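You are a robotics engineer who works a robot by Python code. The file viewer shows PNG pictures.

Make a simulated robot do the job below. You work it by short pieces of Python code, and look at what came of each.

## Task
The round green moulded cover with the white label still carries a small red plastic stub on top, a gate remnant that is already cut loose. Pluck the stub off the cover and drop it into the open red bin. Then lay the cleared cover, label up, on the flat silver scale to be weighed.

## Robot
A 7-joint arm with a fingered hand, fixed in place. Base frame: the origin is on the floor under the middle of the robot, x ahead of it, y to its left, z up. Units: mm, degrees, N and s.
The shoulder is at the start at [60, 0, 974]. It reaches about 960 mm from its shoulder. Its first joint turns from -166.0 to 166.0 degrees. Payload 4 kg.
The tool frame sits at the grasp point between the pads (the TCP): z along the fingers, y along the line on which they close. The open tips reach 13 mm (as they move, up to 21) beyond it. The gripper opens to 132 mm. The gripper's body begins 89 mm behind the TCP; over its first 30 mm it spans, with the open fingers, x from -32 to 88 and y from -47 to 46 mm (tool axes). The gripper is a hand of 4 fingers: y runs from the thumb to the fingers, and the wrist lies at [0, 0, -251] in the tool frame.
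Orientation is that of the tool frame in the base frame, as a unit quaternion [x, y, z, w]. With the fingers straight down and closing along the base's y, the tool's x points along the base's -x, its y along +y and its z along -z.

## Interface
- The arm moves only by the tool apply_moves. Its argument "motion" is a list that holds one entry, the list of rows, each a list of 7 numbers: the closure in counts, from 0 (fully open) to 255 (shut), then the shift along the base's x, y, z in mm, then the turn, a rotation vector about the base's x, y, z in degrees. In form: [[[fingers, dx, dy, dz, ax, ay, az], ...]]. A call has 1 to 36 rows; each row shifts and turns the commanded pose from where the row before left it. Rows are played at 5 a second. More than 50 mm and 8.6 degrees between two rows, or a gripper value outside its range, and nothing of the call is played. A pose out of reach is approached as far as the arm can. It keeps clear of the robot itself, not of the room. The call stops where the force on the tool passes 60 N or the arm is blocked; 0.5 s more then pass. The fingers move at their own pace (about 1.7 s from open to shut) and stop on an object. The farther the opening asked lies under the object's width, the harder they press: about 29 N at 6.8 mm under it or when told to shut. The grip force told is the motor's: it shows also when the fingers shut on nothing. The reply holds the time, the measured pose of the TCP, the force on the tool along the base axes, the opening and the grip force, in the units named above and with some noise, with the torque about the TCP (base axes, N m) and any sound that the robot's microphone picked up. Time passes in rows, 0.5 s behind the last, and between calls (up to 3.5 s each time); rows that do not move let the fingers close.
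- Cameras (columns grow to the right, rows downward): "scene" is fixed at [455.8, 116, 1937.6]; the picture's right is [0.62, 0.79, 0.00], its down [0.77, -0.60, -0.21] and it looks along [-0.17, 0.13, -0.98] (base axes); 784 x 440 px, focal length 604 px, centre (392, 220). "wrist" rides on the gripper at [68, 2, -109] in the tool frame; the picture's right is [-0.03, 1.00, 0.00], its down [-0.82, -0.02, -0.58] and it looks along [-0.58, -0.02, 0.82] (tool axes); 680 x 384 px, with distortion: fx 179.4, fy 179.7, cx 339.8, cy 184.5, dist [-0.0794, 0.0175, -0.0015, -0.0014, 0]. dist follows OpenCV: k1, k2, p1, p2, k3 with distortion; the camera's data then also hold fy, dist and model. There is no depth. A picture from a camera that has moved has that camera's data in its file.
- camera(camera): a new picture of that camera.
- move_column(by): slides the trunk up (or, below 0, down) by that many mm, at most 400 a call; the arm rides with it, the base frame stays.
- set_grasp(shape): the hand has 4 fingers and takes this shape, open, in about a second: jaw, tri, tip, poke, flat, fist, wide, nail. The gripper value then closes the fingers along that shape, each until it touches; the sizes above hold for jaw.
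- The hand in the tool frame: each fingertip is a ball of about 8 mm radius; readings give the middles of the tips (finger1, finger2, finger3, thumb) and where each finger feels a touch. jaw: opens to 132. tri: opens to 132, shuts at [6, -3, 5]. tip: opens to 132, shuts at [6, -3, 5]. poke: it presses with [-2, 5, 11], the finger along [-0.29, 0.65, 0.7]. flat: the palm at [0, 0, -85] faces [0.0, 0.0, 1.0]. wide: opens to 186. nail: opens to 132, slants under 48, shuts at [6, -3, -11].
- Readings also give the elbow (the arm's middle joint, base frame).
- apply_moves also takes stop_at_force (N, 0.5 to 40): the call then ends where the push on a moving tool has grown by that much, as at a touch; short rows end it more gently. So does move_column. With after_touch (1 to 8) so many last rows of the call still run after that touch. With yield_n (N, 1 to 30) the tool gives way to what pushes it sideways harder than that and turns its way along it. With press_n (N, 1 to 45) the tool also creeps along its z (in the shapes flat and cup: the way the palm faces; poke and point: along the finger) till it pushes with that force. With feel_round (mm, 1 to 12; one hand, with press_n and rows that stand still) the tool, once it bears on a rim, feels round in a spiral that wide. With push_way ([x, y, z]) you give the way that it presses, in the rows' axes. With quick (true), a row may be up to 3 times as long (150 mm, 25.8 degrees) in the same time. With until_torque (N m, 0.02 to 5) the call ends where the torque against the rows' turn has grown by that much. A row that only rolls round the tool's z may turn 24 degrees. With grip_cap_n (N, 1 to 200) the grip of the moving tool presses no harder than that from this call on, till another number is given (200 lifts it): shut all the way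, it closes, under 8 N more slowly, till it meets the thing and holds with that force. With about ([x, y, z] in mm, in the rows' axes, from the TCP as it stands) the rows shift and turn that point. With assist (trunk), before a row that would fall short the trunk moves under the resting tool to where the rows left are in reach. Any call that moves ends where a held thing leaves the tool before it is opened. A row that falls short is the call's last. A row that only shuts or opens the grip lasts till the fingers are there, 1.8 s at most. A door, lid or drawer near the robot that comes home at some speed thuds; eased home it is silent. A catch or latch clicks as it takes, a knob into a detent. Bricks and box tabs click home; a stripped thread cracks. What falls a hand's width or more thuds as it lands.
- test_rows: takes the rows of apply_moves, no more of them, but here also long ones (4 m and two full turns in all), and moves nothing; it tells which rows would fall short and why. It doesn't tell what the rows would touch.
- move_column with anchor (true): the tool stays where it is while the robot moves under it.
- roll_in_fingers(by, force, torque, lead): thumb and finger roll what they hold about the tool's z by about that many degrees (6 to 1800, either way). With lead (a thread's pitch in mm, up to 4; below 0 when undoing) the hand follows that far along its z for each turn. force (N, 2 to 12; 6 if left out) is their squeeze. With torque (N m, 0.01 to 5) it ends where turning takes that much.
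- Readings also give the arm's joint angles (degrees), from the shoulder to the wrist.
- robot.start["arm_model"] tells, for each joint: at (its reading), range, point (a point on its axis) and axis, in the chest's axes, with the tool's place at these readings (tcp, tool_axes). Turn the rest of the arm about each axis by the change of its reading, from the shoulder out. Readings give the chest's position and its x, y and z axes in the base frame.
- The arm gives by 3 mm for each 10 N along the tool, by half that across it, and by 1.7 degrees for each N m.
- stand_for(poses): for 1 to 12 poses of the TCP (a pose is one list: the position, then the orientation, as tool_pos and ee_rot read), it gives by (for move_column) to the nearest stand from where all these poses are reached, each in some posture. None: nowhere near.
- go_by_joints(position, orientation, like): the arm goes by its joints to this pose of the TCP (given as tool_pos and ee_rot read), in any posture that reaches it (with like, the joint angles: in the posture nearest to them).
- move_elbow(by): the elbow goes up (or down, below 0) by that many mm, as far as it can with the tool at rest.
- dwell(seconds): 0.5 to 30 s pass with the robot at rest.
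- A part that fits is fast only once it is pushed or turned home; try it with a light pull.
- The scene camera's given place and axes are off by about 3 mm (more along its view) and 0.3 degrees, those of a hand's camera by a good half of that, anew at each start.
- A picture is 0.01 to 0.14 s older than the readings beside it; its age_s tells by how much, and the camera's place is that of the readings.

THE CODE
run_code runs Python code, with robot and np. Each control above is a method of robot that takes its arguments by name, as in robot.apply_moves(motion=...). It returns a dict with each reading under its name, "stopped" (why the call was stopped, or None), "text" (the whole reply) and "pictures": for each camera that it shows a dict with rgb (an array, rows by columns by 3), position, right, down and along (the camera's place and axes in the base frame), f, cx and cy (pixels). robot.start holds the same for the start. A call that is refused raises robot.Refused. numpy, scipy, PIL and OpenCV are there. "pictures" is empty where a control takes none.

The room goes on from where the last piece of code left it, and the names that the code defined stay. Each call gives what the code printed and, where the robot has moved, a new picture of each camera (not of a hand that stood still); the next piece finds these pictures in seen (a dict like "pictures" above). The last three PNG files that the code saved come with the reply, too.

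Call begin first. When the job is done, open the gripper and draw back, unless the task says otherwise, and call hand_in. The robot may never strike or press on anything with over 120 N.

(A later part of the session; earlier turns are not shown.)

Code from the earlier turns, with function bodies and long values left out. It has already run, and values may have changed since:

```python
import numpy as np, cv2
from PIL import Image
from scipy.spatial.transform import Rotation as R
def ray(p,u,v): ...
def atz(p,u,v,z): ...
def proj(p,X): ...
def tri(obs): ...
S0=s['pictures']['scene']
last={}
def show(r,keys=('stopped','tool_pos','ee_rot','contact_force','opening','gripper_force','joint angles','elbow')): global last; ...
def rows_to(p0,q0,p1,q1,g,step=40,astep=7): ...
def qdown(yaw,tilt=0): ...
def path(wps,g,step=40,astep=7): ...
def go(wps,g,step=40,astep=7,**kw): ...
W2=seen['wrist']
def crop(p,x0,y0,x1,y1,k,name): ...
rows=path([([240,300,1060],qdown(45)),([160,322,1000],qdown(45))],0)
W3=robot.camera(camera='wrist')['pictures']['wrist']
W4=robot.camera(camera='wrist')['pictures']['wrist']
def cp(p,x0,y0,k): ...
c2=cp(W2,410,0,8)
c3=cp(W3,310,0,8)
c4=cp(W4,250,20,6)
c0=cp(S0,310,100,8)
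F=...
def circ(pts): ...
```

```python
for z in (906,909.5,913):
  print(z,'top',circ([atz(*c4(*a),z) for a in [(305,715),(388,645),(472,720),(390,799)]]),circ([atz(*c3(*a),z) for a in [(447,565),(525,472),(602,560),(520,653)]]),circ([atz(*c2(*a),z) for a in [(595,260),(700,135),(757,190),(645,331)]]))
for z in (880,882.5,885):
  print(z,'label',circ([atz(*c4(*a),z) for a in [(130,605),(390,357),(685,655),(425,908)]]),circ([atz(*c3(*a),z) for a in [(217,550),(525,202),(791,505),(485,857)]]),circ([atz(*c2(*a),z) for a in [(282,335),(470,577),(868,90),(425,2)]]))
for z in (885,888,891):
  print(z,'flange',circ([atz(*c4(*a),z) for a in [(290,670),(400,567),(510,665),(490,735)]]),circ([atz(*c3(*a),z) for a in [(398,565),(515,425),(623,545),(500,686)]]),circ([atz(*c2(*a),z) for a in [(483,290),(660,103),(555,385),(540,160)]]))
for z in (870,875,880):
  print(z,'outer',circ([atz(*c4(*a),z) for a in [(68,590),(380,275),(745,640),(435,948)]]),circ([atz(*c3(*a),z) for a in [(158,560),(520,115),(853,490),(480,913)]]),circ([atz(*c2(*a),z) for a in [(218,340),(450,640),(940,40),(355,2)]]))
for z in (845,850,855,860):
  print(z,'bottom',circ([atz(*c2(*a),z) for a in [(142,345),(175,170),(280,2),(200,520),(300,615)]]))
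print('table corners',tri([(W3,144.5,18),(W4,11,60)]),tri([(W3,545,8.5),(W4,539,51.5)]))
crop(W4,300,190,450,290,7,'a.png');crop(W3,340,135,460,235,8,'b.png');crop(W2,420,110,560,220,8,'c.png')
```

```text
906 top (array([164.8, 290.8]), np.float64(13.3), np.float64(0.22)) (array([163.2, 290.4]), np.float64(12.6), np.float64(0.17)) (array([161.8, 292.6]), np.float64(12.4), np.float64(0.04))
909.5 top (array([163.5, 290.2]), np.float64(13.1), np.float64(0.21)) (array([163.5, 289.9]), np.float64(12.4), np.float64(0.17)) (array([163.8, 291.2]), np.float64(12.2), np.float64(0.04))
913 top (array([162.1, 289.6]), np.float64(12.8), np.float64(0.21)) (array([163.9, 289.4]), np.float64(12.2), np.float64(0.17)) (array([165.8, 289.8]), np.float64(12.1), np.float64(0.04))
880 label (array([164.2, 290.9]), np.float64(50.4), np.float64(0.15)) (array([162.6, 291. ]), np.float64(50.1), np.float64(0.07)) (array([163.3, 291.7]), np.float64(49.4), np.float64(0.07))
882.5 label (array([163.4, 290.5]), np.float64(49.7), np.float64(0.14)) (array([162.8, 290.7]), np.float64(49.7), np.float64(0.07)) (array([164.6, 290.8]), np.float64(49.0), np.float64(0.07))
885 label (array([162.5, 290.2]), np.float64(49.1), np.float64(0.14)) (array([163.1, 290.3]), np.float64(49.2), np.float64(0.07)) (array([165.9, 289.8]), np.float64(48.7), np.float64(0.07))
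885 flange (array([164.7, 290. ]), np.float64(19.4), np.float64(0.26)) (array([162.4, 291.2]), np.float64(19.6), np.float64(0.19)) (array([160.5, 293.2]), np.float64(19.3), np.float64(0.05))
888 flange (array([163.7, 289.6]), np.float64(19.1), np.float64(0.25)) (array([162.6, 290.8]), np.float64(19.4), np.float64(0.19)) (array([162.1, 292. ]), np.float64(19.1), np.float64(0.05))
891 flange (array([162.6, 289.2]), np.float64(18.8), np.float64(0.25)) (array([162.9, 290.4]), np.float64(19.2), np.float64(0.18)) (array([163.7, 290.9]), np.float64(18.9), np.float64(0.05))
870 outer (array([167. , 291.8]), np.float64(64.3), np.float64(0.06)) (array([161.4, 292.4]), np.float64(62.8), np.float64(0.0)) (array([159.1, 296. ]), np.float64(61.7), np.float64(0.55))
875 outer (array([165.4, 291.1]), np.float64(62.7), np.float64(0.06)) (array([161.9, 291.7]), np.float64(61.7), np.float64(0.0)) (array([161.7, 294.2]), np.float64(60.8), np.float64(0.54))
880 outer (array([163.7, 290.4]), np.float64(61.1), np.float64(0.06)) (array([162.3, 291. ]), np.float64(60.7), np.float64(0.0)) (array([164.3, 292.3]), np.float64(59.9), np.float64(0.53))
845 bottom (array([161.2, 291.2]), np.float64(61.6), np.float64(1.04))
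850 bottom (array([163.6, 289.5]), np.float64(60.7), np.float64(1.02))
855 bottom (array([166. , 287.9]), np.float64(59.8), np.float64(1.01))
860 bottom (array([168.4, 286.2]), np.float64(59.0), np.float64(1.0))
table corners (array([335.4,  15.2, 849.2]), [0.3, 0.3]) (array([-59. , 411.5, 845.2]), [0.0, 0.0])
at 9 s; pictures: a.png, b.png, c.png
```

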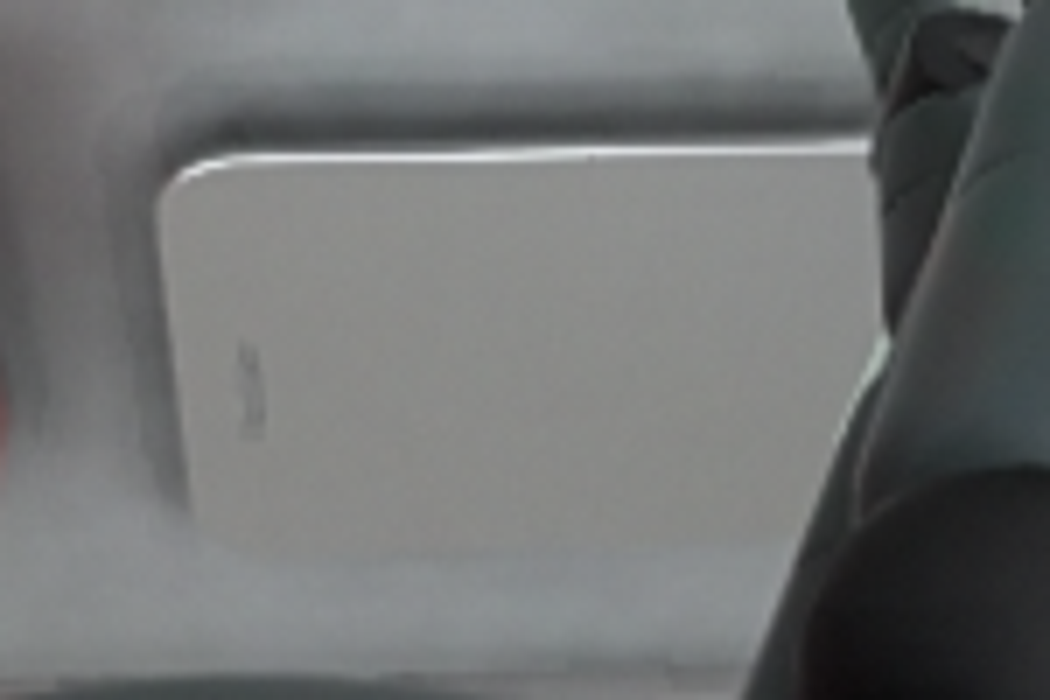

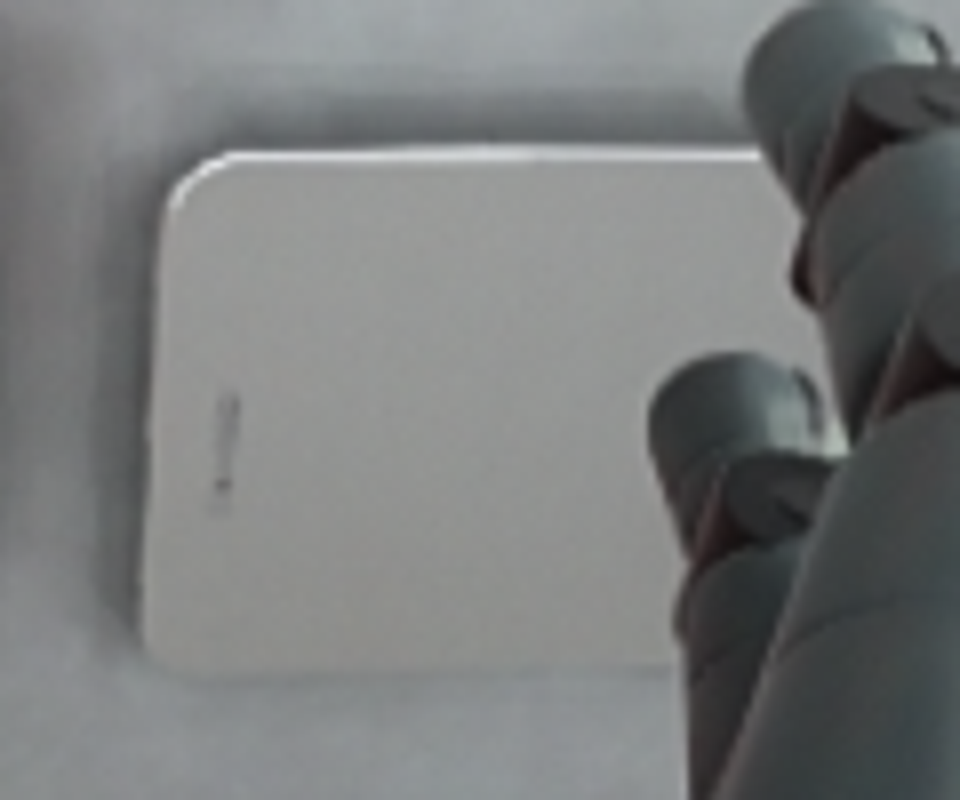

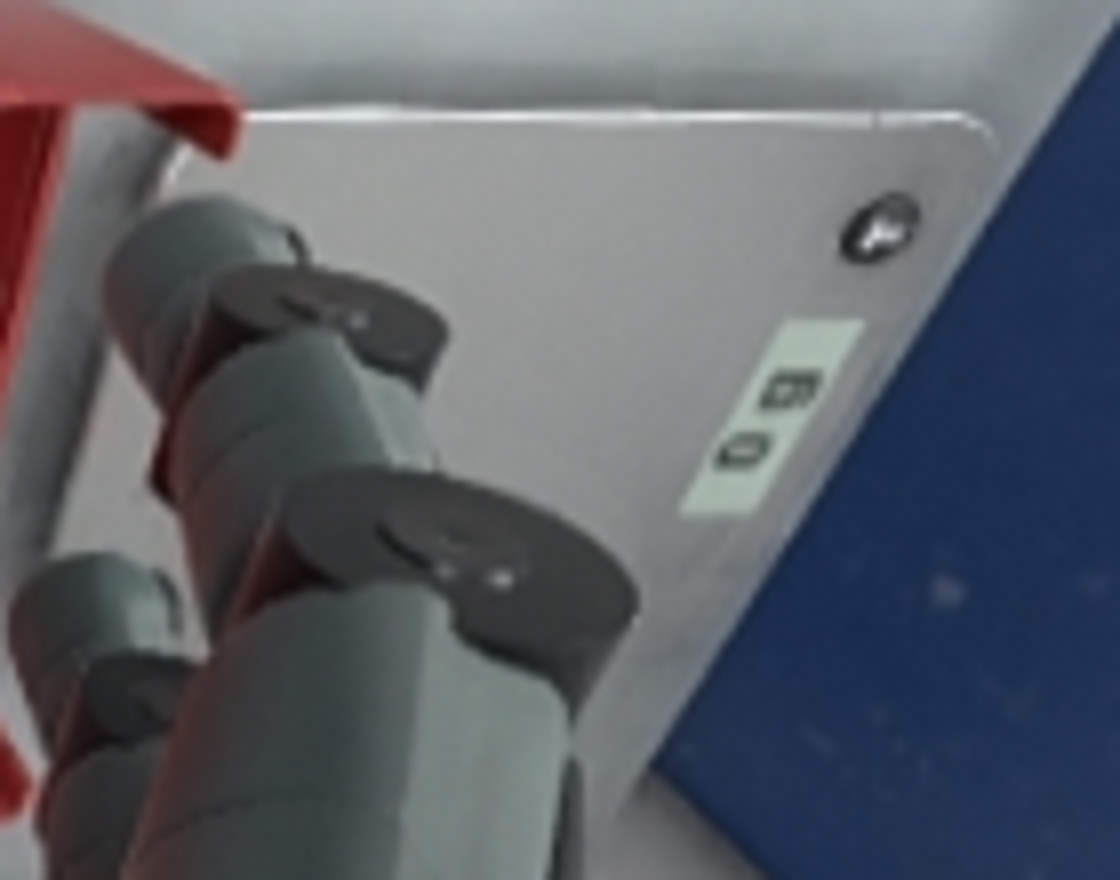

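```python
r=robot.set_grasp(shape='tip');show(r);print(r['fingertips'])
for g in (100,150,180,205):
    r=robot.apply_moves(motion=[[[g,0,0,0,0,0,0]]*2]);print(g,r['opening'],r['fingertips'])
show(r)
```

```text
{'stopped': None, 'tool_pos': [151.3, 310.2, 961.3], 'ee_rot': [-0.381, 0.925, 0.001, 0.0], 'contact_force': [0.2, 0.2, 0.3], 'opening': 131.9, 'gripper_force': 0.0, 'joint angles': [-23.4, -2.8, 48.9, 124.7, 2.6, 57.1, -64.0], 'elbow': [54.7, 28.3, 1361.4]}
   ['stops so far: 1']
[[18.6, 74.6, 4.7], [-18.2, 74.2, 4.5], [-17.6, -74.2, 5.0], [18.0, -73.5, 5.0]]
100 80.6 [[18.6, 47.3, 5.6], [-18.0, 47.6, 5.9], [-17.7, -48.1, 6.2], [18.2, -49.4, 5.7]]
150 54.1 [[18.6, 33.8, 5.2], [-17.5, 33.7, 5.2], [-17.8, -35.4, 4.7], [18.0, -34.8, 4.2]]
180 39.6 [[18.2, 26.7, 4.8], [-18.7, 26.9, 5.1], [-17.9, -27.6, 4.7], [17.9, -26.3, 5.1]]
205 25.3 [[18.3, 20.0, 4.7], [-17.7, 20.3, 5.0], [-17.5, -19.8, 4.7], [18.1, -21.3, 4.7]]
{'stopped': None, 'tool_pos': [151.2, 310.2, 961.3], 'ee_rot': [-0.381, 0.925, 0.001, 0.0], 'contact_force': [0.1, -0.4, -0.2], 'opening': 25.3, 'gripper_force': 0.0, 'joint angles': [-23.4, -2.8, 48.9, 124.7, 2.5, 57.1, -64.0], 'elbow': [54.7, 28.3, 1361.4]}
   ['mean force: [-0.02, -0.04, -0.26]', "joints allow a turn about the tool's z of: [250.0, -110.0]", 'stops so far: 1']
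at 16 s; pictures: scene, wrist
```

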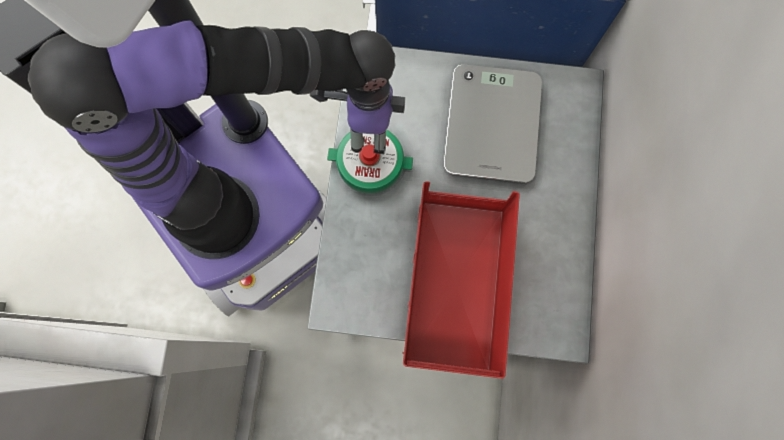

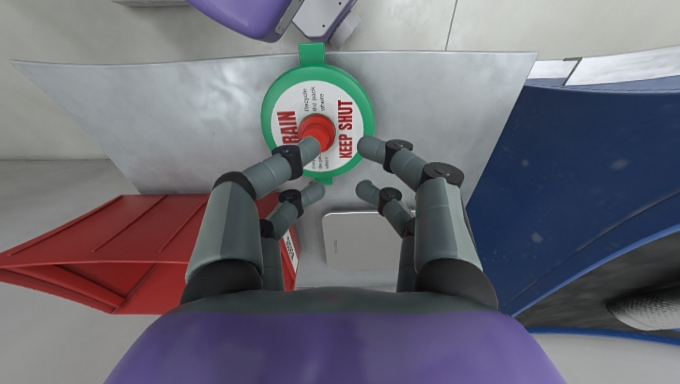

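```python
print(last['text'])
for g in (230,255):
    r=robot.apply_moves(motion=[[[g,0,0,0,0,0,0]]*2]);print(g,r['opening'],r['fingertips'],r['shape'])
print(r['text'])
```

```text
t: 15.6
tool_pos: [151.2, 310.2, 961.3]
ee_rot: [-0.381, 0.925, 0.001, 0.0]
contact_force: [0.1, -0.4, -0.2]
mean force: [-0.02, -0.04, -0.26]
wrist_torque: [-0.02, 0.0, 0.0]
opening: 25.3
gripper_force: 0.0
shape: tip
fingertips: [[18.3, 20.0, 4.7], [-17.7, 20.3, 5.0], [-17.5, -19.8, 4.7], [18.1, -21.3, 4.7]]
joint angles: [-23.4, -2.8, 48.9, 124.7, 2.5, 57.1, -64.0]
elbow: [54.7, 28.3, 1361.4]
joints allow a turn about the tool's z of: [250.0, -110.0]
trunk travel left (down, up): [-438.0, 152.0]
chest position: [-0.3, 0.5, 991.1]
chest axes: [[1.0, 0.0, -0.0001], [0.0, 1.0, -0.0001], [0.0001, 0.0001, 1.0]]
stops so far: 1
230 12.0 [[18.8, 10.8, 4.5], [-18.6, 11.2, 3.9], [-17.5, -10.4, 3.9], [18.1, -11.6, 4.7]] tip
255 0.0 [[18.5, 4.4, 4.0], [-17.4, 5.5, 3.8], [-18.7, -4.1, 5.1], [17.8, -4.4, 4.0]] tip
t: 17.8
tool_pos: [151.2, 310.2, 961.3]
ee_rot: [-0.381, 0.925, 0.001, 0.0]
contact_force: [0.7, 0.3, -0.6]
mean force: [-0.16, 0.09, -0.08]
wrist_torque: [0.01, 0.0, 0.0]
opening: 0.0
gripper_force: 28.6
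shape: tip
fingertips: [[18.5, 4.4, 4.0], [-17.4, 5.5, 3.8], [-18.7, -4.1, 5.1], [17.8, -4.4, 4.0]]
joint angles: [-23.4, -2.8, 48.9, 124.7, 2.5, 57.1, -64.0]
elbow: [54.7, 28.3, 1361.4]
joints allow a turn about the tool's z of: [250.0, -110.0]
trunk travel left (down, up): [-438.0, 152.0]
chest position: [-0.3, 0.5, 991.1]
chest axes: [[1.0, 0.0, -0.0001], [0.0, 1.0, -0.0001], [0.0001, 0.0001, 1.0]]
stops so far: 1
at 18 s; pictures: scene, wrist
```

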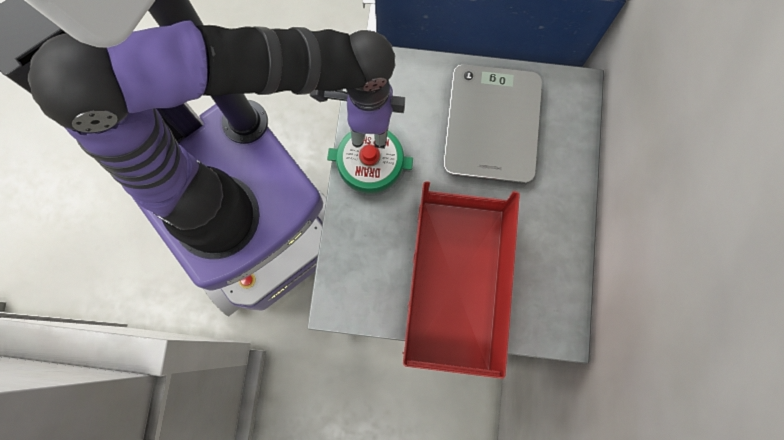

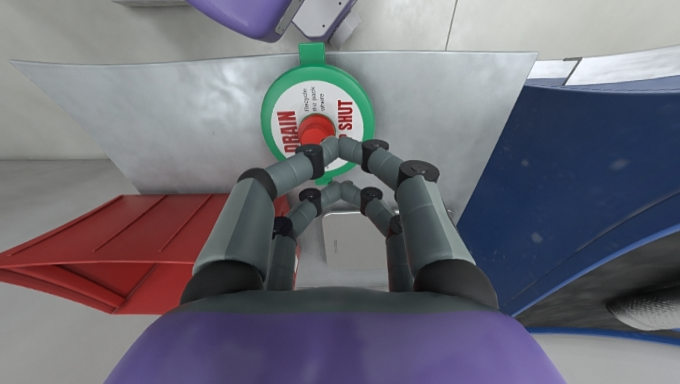

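```python
r=robot.apply_moves(motion=[[[148,0,0,0,0,0,0]]*2])
stub=np.array([163.5,290.3,909.5])
Q=qdown(45);Rm=R.from_quat(Q).as_matrix()
T=stub-Rm@np.array([18.2,0,0]);print(T)
r=go([([T[0],T[1],935],Q)],148,step=15)
r=robot.dwell(seconds=0.5);show(r)
W5=robot.camera(camera='wrist')['pictures']['wrist']
def tipsw(r): return np.array(r['tool_pos'])+R.from_quat(r['ee_rot']).apply(np.array(r['fingertips']))
def overlay(p,pts,box,k,name):
    x0,y0,x1,y1=box
    im=np.array(Image.fromarray(p['rgb'][y0:y1,x0:x1]).resize(((x1-x0)*k,(y1-y0)*k),Image.BICUBIC))
    for u,v in proj(p,np.array(pts,float)):
        cv2.circle(im,(int((u-x0+.5)*k),int((v-y0+.5)*k)),3,(255,255,0),-1)
    Image.fromarray(im).save(name)
def ring(c,rad,z,n=24): return [[c[0]+rad*np.cos(a),c[1]+rad*np.sin(a),z] for a in np.linspace(0,2*np.pi,n,endpoint=False)]
overlay(W5,list(tipsw(r))+ring(stub,12.5,909.5,12)+ring(stub,49.5,882.5),(250,30,430,220),6,'a.png')
print(tipsw(r))
```

```text
[176.4 303.2 909.5]
{'stopped': None, 'tool_pos': [176.2, 305.3, 933.6], 'ee_rot': [-0.386, 0.923, 0.001, -0.001], 'contact_force': [0.2, 0.4, -0.8], 'opening': 54.5, 'gripper_force': 0.0, 'joint angles': [-22.1, 1.2, 47.5, 127.1, -1.0, 52.1, -65.2], 'elbow': [82.7, 39.0, 1360.1]}
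   ["joints allow a turn about the tool's z of: [230.0, -180.0]", 'stops so far: 1']
{'stopped': None, 'tool_pos': [175.9, 305.3, 933.1], 'ee_rot': [-0.386, 0.923, 0.001, -0.001], 'contact_force': [-0.6, -1.1, 0.1], 'opening': 54.5, 'gripper_force': 0.1, 'joint angles': [-22.1, 1.2, 47.5, 127.2, -1.0, 52.0, -65.1], 'elbow': [82.7, 39.0, 1360.1]}
   ['mean force: [-0.16, 0.21, -0.3]', 'stops so far: 1']
[[138.6 317.2 927.4]
 [163.9 342.8 928.1]
 [213.3 293.5 927.3]
 [188.1 268.4 928.6]]
at 21 s; pictures: scene, wrist, a.png
```

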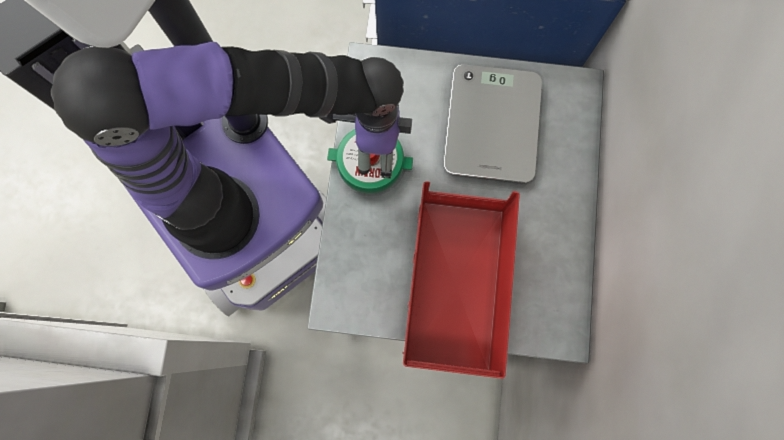

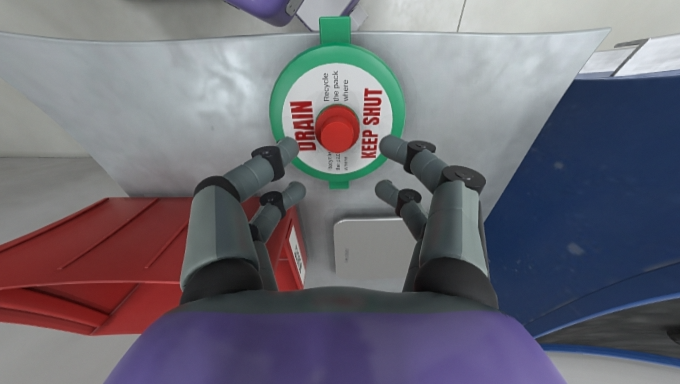

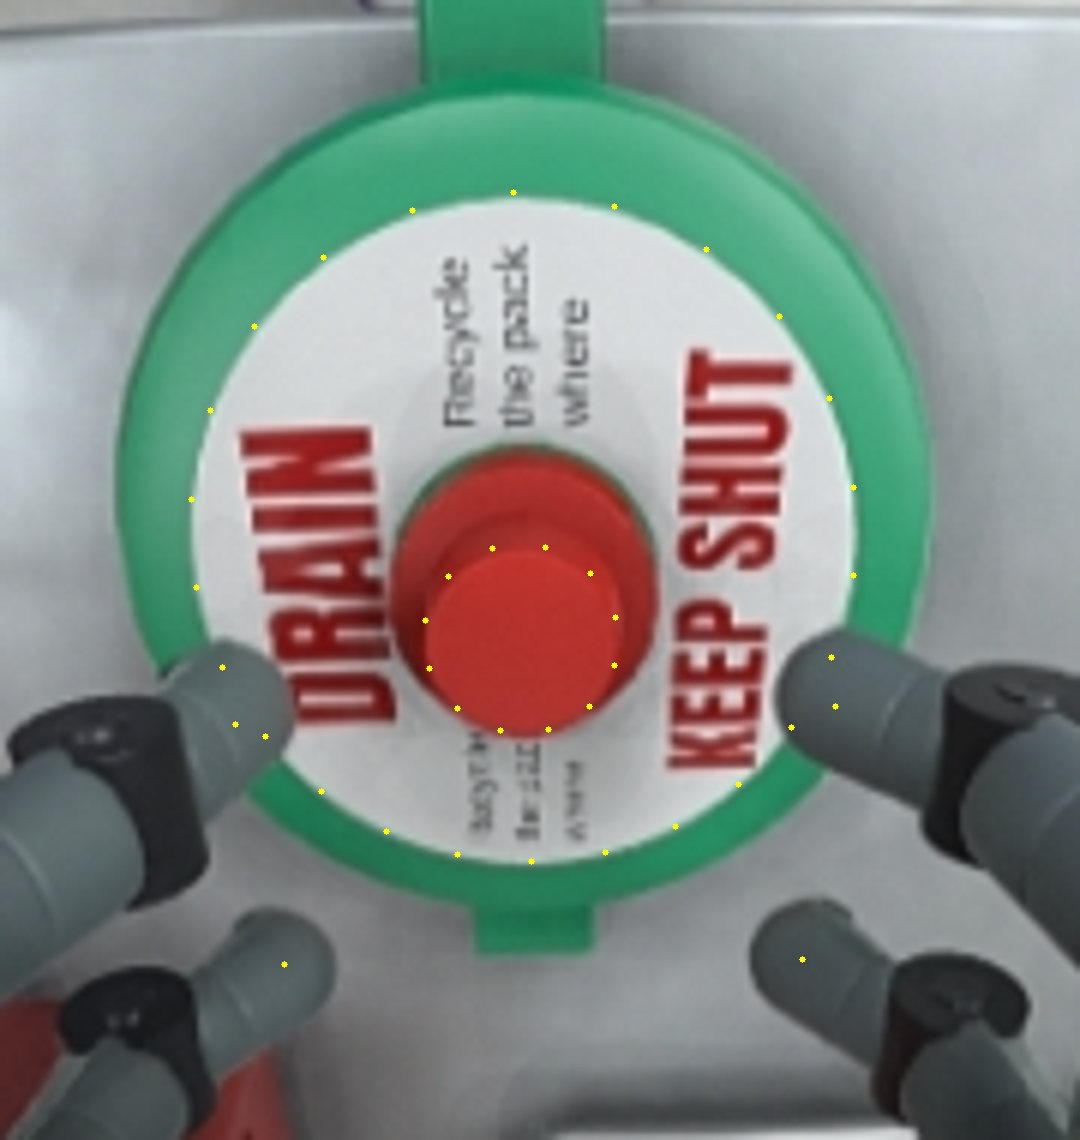

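```python
r=go([([177.4,304.2,905.5],Q)],148,step=8,stop_at_force=5)
r=robot.dwell(seconds=0.5);show(r)
r=robot.apply_moves(motion=[[[182,0,0,0,0,0,0]]*2]);show(r)
W6=robot.camera(camera='wrist')['pictures']['wrist']
overlay(W6,list(tipsw(r))+ring(stub,12.5,909.5,12)+ring(stub,12.5,900.5,12),(270,80,410,220),8,'a.png')
print(tipsw(r))
```

```text
{'stopped': None, 'tool_pos': [178.6, 304.4, 907.1], 'ee_rot': [-0.382, 0.924, -0.004, 0.002], 'contact_force': [-0.2, -0.7, 0.2], 'opening': 54.5, 'gripper_force': 0.0, 'joint angles': [-23.6, 5.2, 47.6, 129.6, -5.8, 47.2, -59.9], 'elbow': [104.5, 49.4, 1359.5]}
   ["joints allow a turn about the tool's z of: [230.0, -180.0]", 'stops so far: 1']
{'stopped': None, 'tool_pos': [178.5, 304.4, 907.1], 'ee_rot': [-0.382, 0.924, -0.004, 0.002], 'contact_force': [-0.2, 0.3, 0.8], 'opening': 54.5, 'gripper_force': 0.1, 'joint angles': [-23.6, 5.2, 47.6, 129.6, -5.8, 47.2, -59.9], 'elbow': [104.5, 49.4, 1359.5]}
   ['mean force: [0.3, -0.08, -0.14]', 'stops so far: 1']
{'stopped': None, 'tool_pos': [178.6, 304.5, 907.2], 'ee_rot': [-0.382, 0.924, -0.004, 0.002], 'contact_force': [-0.4, -0.2, -0.1], 'opening': 36.4, 'gripper_force': 0.0, 'joint angles': [-23.6, 5.2, 47.6, 129.6, -5.8, 47.2, -59.9], 'elbow': [104.5, 49.4, 1359.5]}
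   ['mean force: [0.11, 0.02, -0.1]', "joints allow a turn about the tool's z of: [230.0, -180.0]", 'stops so far: 1']
[[148.2 310.5 901.8]
 [173.  335.3 902.3]
 [209.8 298.7 901.5]
 [184.9 273.4 902. ]]
at 24 s; pictures: scene, wrist, a.png
```

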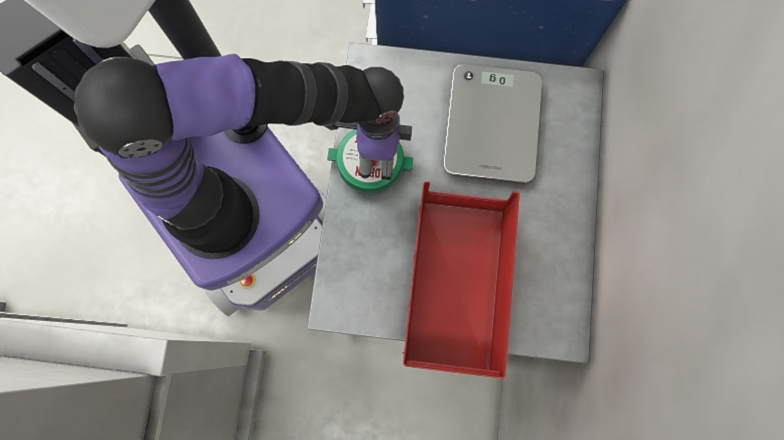

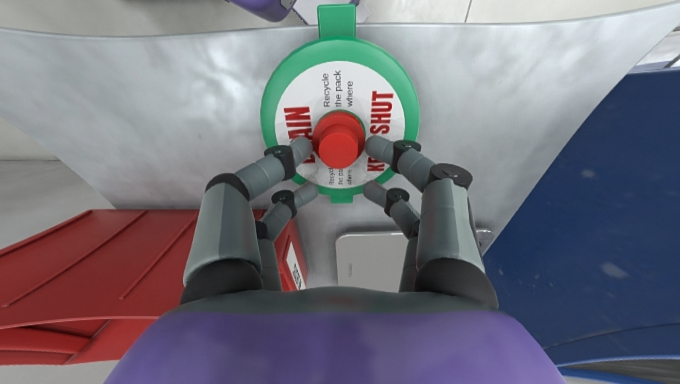

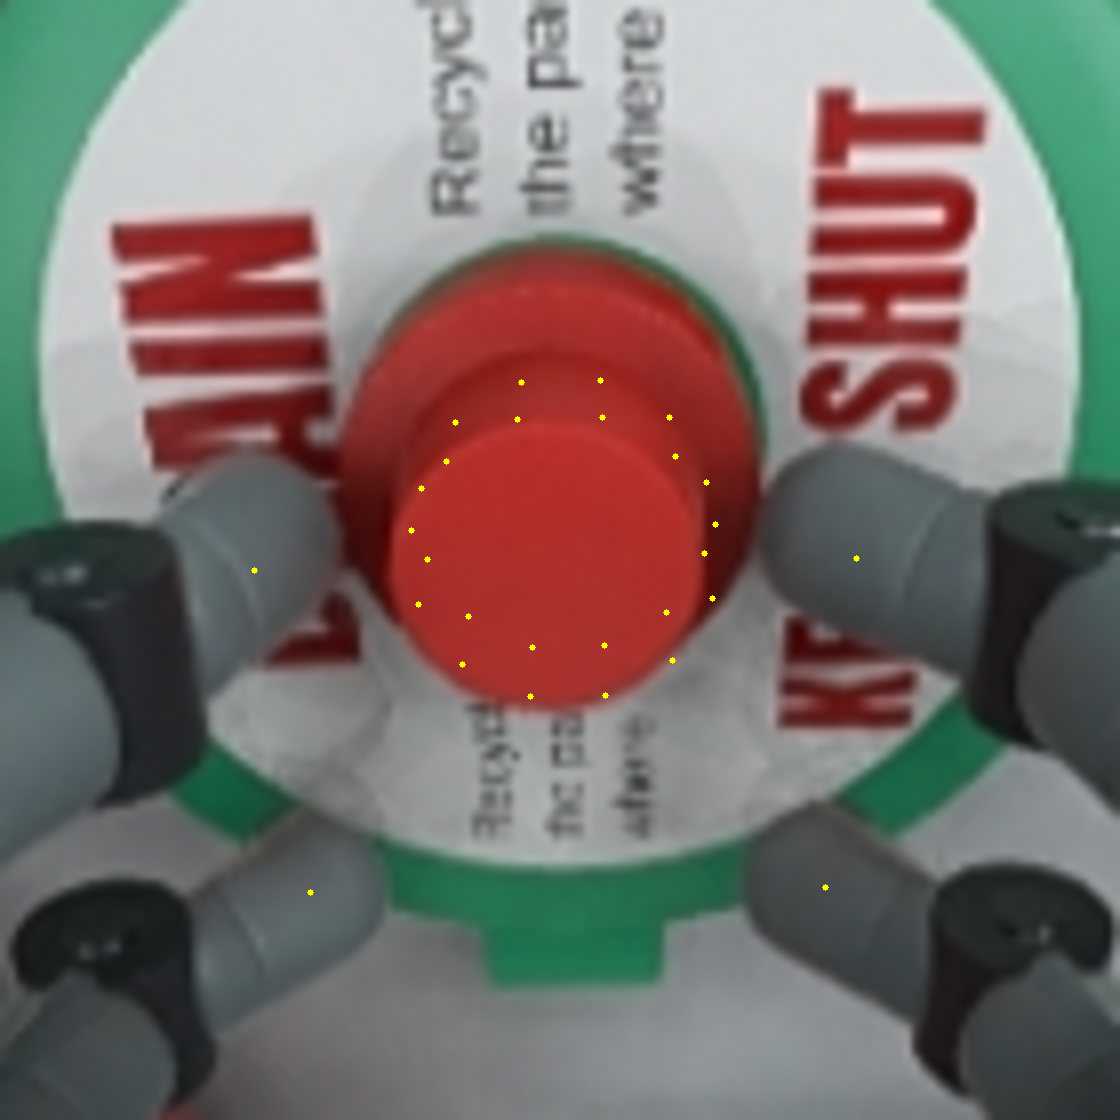

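```python
r=robot.apply_moves(motion=[[[182,0,0,-1.5,0,0,0],[182,0,0,0,0,0,0]]]);show(r)
r=robot.apply_moves(motion=[[[255,0,0,0,0,0,0]]*4],grip_cap_n=10);show(r);print(r['fingertips'])
W7=robot.camera(camera='wrist')['pictures']['wrist']
overlay(W7,list(tipsw(r)),(270,80,410,220),8,'a.png')
```

```text
{'stopped': None, 'tool_pos': [177.8, 303.1, 906.1], 'ee_rot': [-0.381, 0.924, -0.003, 0.0], 'contact_force': [-0.9, 1.2, 0.2], 'opening': 36.7, 'gripper_force': 0.1, 'joint angles': [-23.6, 5.3, 47.6, 129.9, -5.8, 46.9, -59.8], 'elbow': [104.5, 49.4, 1359.5]}
   ["joints allow a turn about the tool's z of: [230.0, -180.0]", 'stops so far: 1']
{'stopped': None, 'tool_pos': [177.8, 303.2, 906.1], 'ee_rot': [-0.383, 0.924, -0.003, 0.002], 'contact_force': [-0.2, 0.0, 0.2], 'opening': 22.0, 'gripper_force': 3.3, 'joint angles': [-23.6, 5.3, 47.6, 129.8, -5.9, 46.9, -59.8], 'elbow': [104.5, 49.4, 1359.5]}
   ['mean force: [0.07, -0.04, 0.54]', 'touch: [[19.5, 19.6, 9.7], -, -, [19.1, -17.7, 10.6]]', "joints allow a turn about the tool's z of: [230.0, -180.0]", 'stops so far: 1']
[[18.0, 24.5, 5.4], [-17.9, 7.6, 4.6], [-17.6, -7.8, 5.8], [18.0, -23.2, 5.4]]
at 26 s; pictures: scene, wrist, a.png
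```

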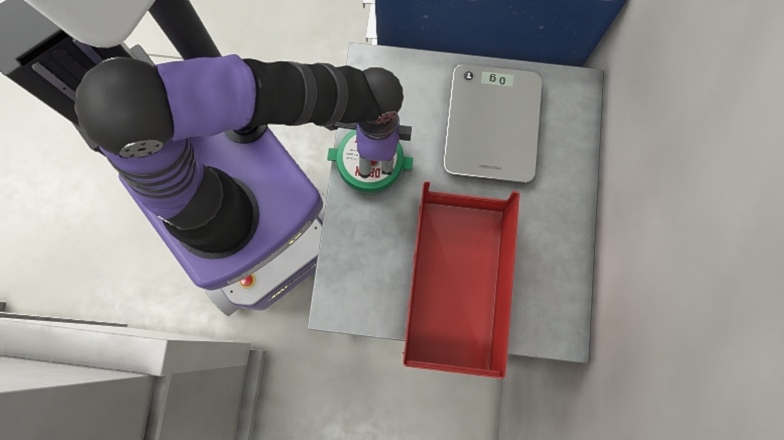

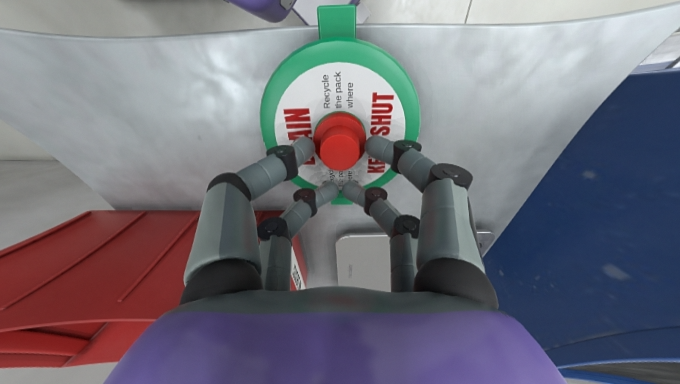

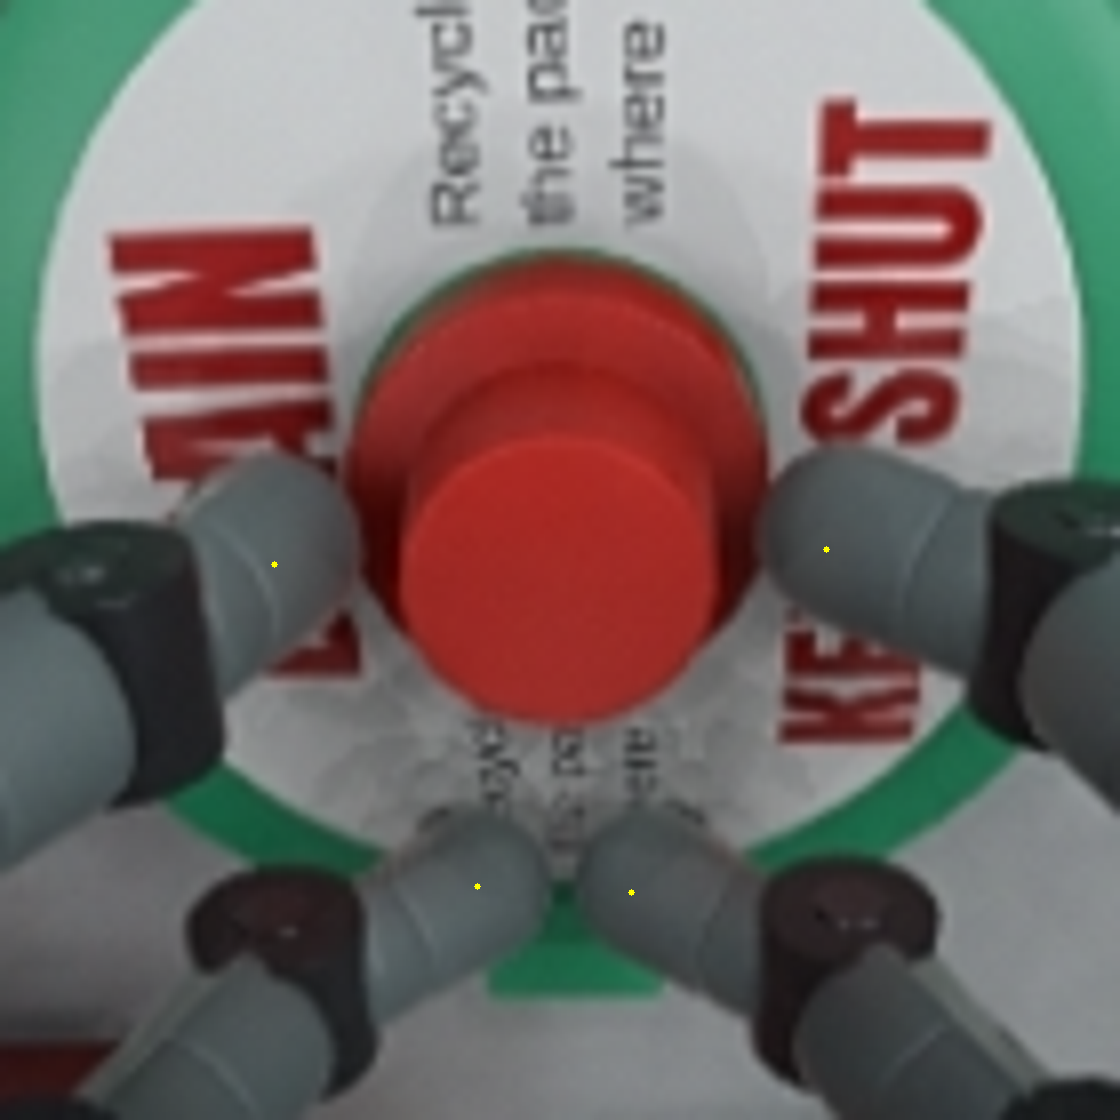

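```python
r=robot.apply_moves(motion=[[[170,0,0,0,0,0,0]]*2]);show(r)
c7=cp(W7,270,80,8)
for z in (909,911,913,915):
    print(z,'top7',circ([atz(*c7(*a),z) for a in [(400,590),(560,437),(720,585),(562,730)]]),'top3',circ([atz(*c3(*a),z) for a in [(447,565),(525,472),(602,560),(520,653)]]),'top2',circ([atz(*c2(*a),z) for a in [(595,260),(700,135),(757,190),(645,331)]]))
for z in (888,891,894,897):
    print(z,'flange7',circ([atz(*c7(*a),z) for a in [(350,480),(420,348),(555,293),(700,350),(768,480)]]),'cylbase',atz(*c7(555,365),z))
Pc=np.array(W7['position']);print(Pc)
```

```text
{'stopped': None, 'tool_pos': [177.8, 303.2, 906.0], 'ee_rot': [-0.383, 0.924, -0.003, 0.002], 'contact_force': [0.0, -0.4, -1.0], 'opening': 44.4, 'gripper_force': 0.1, 'joint angles': [-23.6, 5.3, 47.6, 129.9, -5.9, 46.9, -59.7], 'elbow': [104.5, 49.4, 1359.5]}
   ['mean force: [0.14, 0.18, 0.23]', "joints allow a turn about the tool's z of: [230.0, -180.0]", 'stops so far: 1']
909 top7 (array([163.6, 291.3]), np.float64(13.0), np.float64(0.01)) top3 (array([163.5, 290. ]), np.float64(12.4), np.float64(0.17)) top2 (array([163.5, 291.4]), np.float64(12.3), np.float64(0.04))
911 top7 (array([162.9, 290.6]), np.float64(12.7), np.float64(0.01)) top3 (array([163.7, 289.7]), np.float64(12.3), np.float64(0.17)) top2 (array([164.7, 290.6]), np.float64(12.2), np.float64(0.04))
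913 top7 (array([162.2, 290. ]), np.float64(12.5), np.float64(0.01)) top3 (array([163.9, 289.4]), np.float64(12.2), np.float64(0.17)) top2 (array([165.8, 289.8]), np.float64(12.1), np.float64(0.04))
915 top7 (array([161.5, 289.3]), np.float64(12.2), np.float64(0.01)) top3 (array([164.1, 289.1]), np.float64(12.1), np.float64(0.16)) top2 (array([167., 289.]), np.float64(12.0), np.float64(0.04))
888 flange7 (array([164.8, 292.1]), np.float64(19.6), np.float64(0.14)) cylbase [155.2 282.5 888. ]
891 flange7 (array([163.9, 291.3]), np.float64(19.1), np.float64(0.14)) cylbase [154.5 281.9 891. ]
894 flange7 (array([163. , 290.4]), np.float64(18.7), np.float64(0.14)) cylbase [153.8 281.3 894. ]
897 flange7 (array([162.1, 289.6]), np.float64(18.2), np.float64(0.13)) cylbase [153.1 280.7 897. ]
[ 126.1  257.1 1015.5]
at 27 s; pictures: scene, wrist
```

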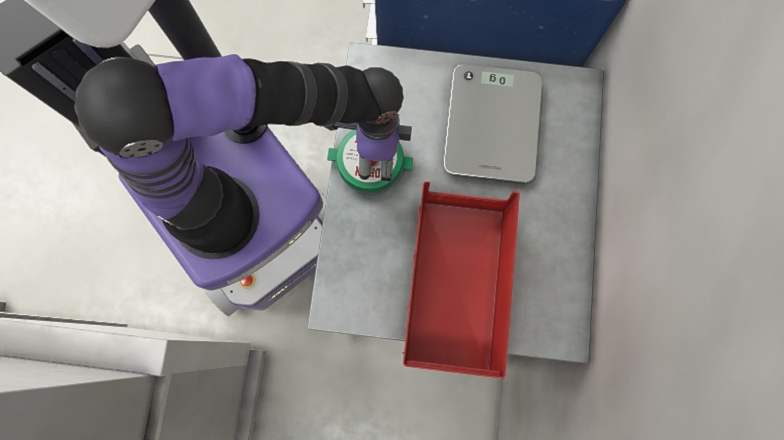

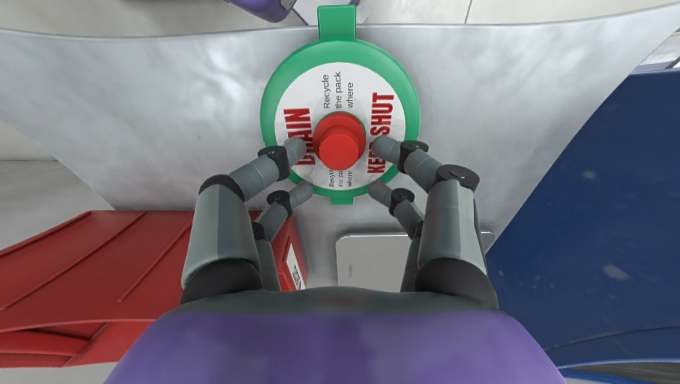

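```python
r=robot.apply_moves(motion=[[[170,0,0,4.5,0,0,0],[170,0,0,0,0,0,0]]]);show(r)
r=robot.apply_moves(motion=[[[255,0,0,0,0,0,0]]*5],grip_cap_n=10);show(r);print(r['fingertips'])
W7=robot.camera(camera='wrist')['pictures']['wrist']
overlay(W7,list(tipsw(r)),(270,80,410,220),8,'a.png')
```

```text
{'stopped': None, 'tool_pos': [177.8, 302.6, 910.5], 'ee_rot': [-0.381, 0.925, -0.003, 0.001], 'contact_force': [-0.4, 0.4, 0.5], 'opening': 44.4, 'gripper_force': 0.1, 'joint angles': [-23.3, 4.5, 47.6, 129.4, -5.1, 47.8, -60.6], 'elbow': [98.5, 47.6, 1357.3]}
   ["joints allow a turn about the tool's z of: [230.0, -180.0]", 'stops so far: 1']
{'stopped': None, 'tool_pos': [177.8, 302.7, 910.3], 'ee_rot': [-0.382, 0.924, -0.004, 0.001], 'contact_force': [0.7, 0.5, -0.6], 'opening': 13.9, 'gripper_force': 9.4, 'joint angles': [-23.3, 4.6, 47.6, 129.4, -5.1, 47.8, -60.6], 'elbow': [98.5, 47.6, 1357.3]}
   ['mean force: [0.05, -0.02, 0.08]', 'touch: [[19.9, 13.7, 6.7], -, -, [19.1, -12.4, 5.1]]', "joints allow a turn about the tool's z of: [230.0, -180.0]", 'stops so far: 1']
[[17.9, 19.2, 4.0], [-18.5, 6.0, 3.8], [-17.3, -6.4, 4.0], [18.7, -18.0, 5.3]]
at 30 s; pictures: scene, wrist, a.png
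```

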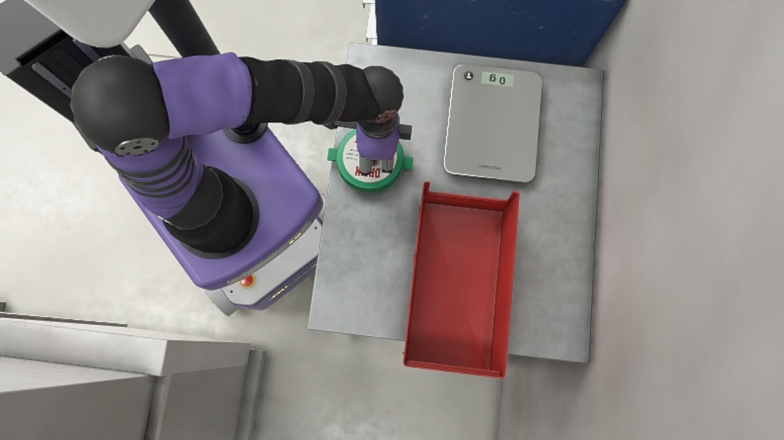

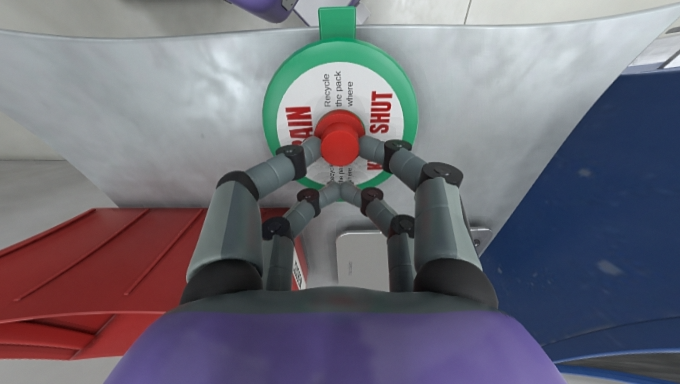

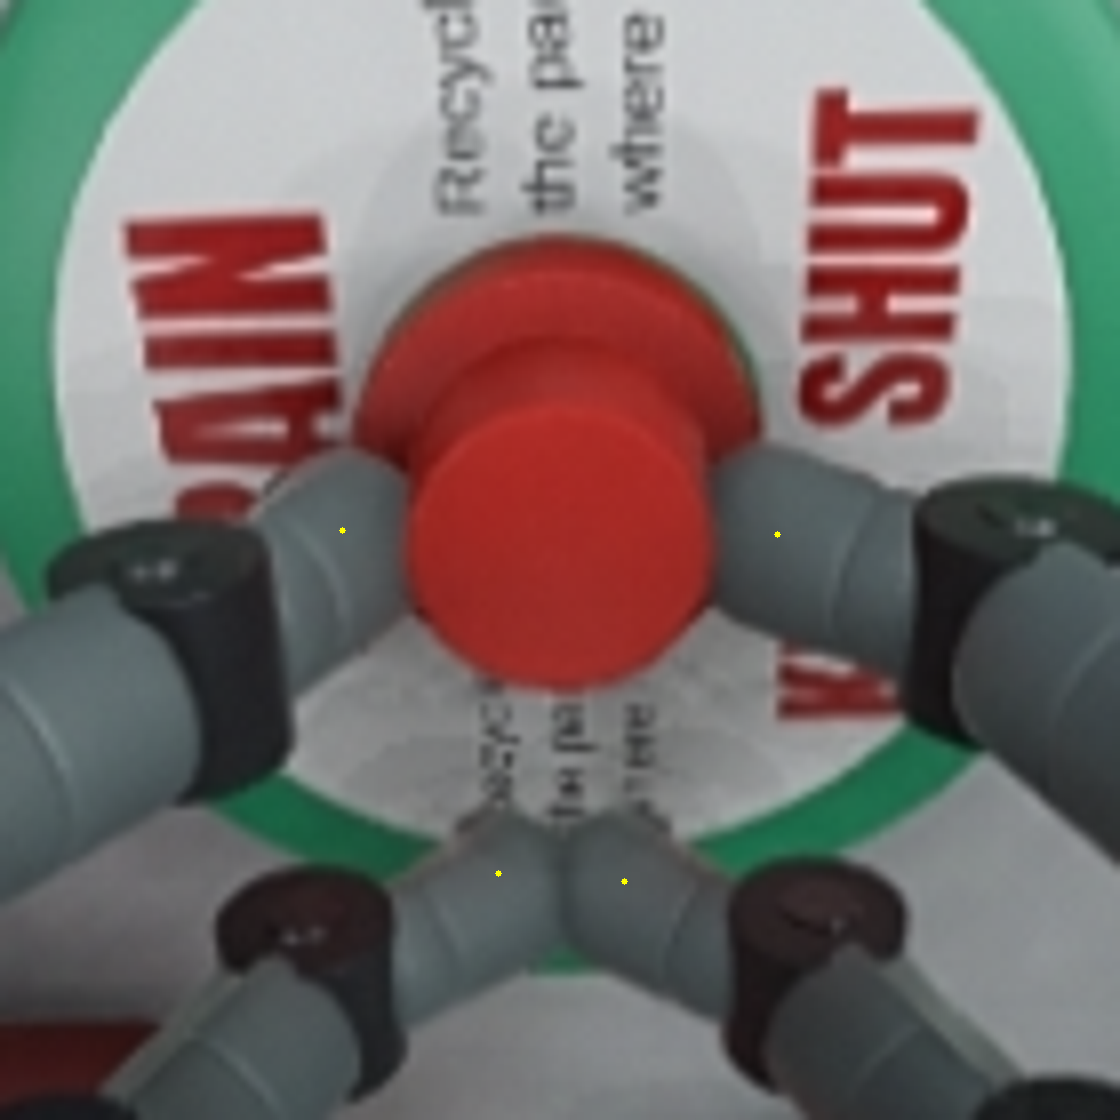

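```python
r=robot.apply_moves(motion=[[[255,0,0,2,0,0,0]]*4+[[255,0,0,4,0,0,0]]*3+[[255,0,0,0,0,0,0]]*3],stop_at_force=8);show(r);print(r['fingertips'])
W8=robot.camera(camera='wrist')['pictures']['wrist']
crop(W8,250,20,430,220,6,'a.png')
```

```text
{'stopped': None, 'tool_pos': [178.9, 303.7, 929.9], 'ee_rot': [-0.382, 0.924, -0.004, 0.001], 'contact_force': [-0.3, 0.7, 0.3], 'opening': 13.8, 'gripper_force': 9.7, 'joint angles': [-22.4, 1.8, 47.5, 127.6, -2.2, 51.4, -63.6], 'elbow': [81.9, 41.5, 1363.8]}
   ['mean force: [-0.1, 0.06, 0.02]', 'touch: [[18.7, 13.4, 5.4], -, -, [19.3, -12.3, 4.8]]', "joints allow a turn about the tool's z of: [230.0, -110.0]", 'stops so far: 1']
[[17.9, 19.2, 4.0], [-18.5, 6.0, 3.8], [-17.9, -5.3, 4.0], [18.0, -17.3, 5.6]]
at 32 s; pictures: scene, wrist, a.png
```

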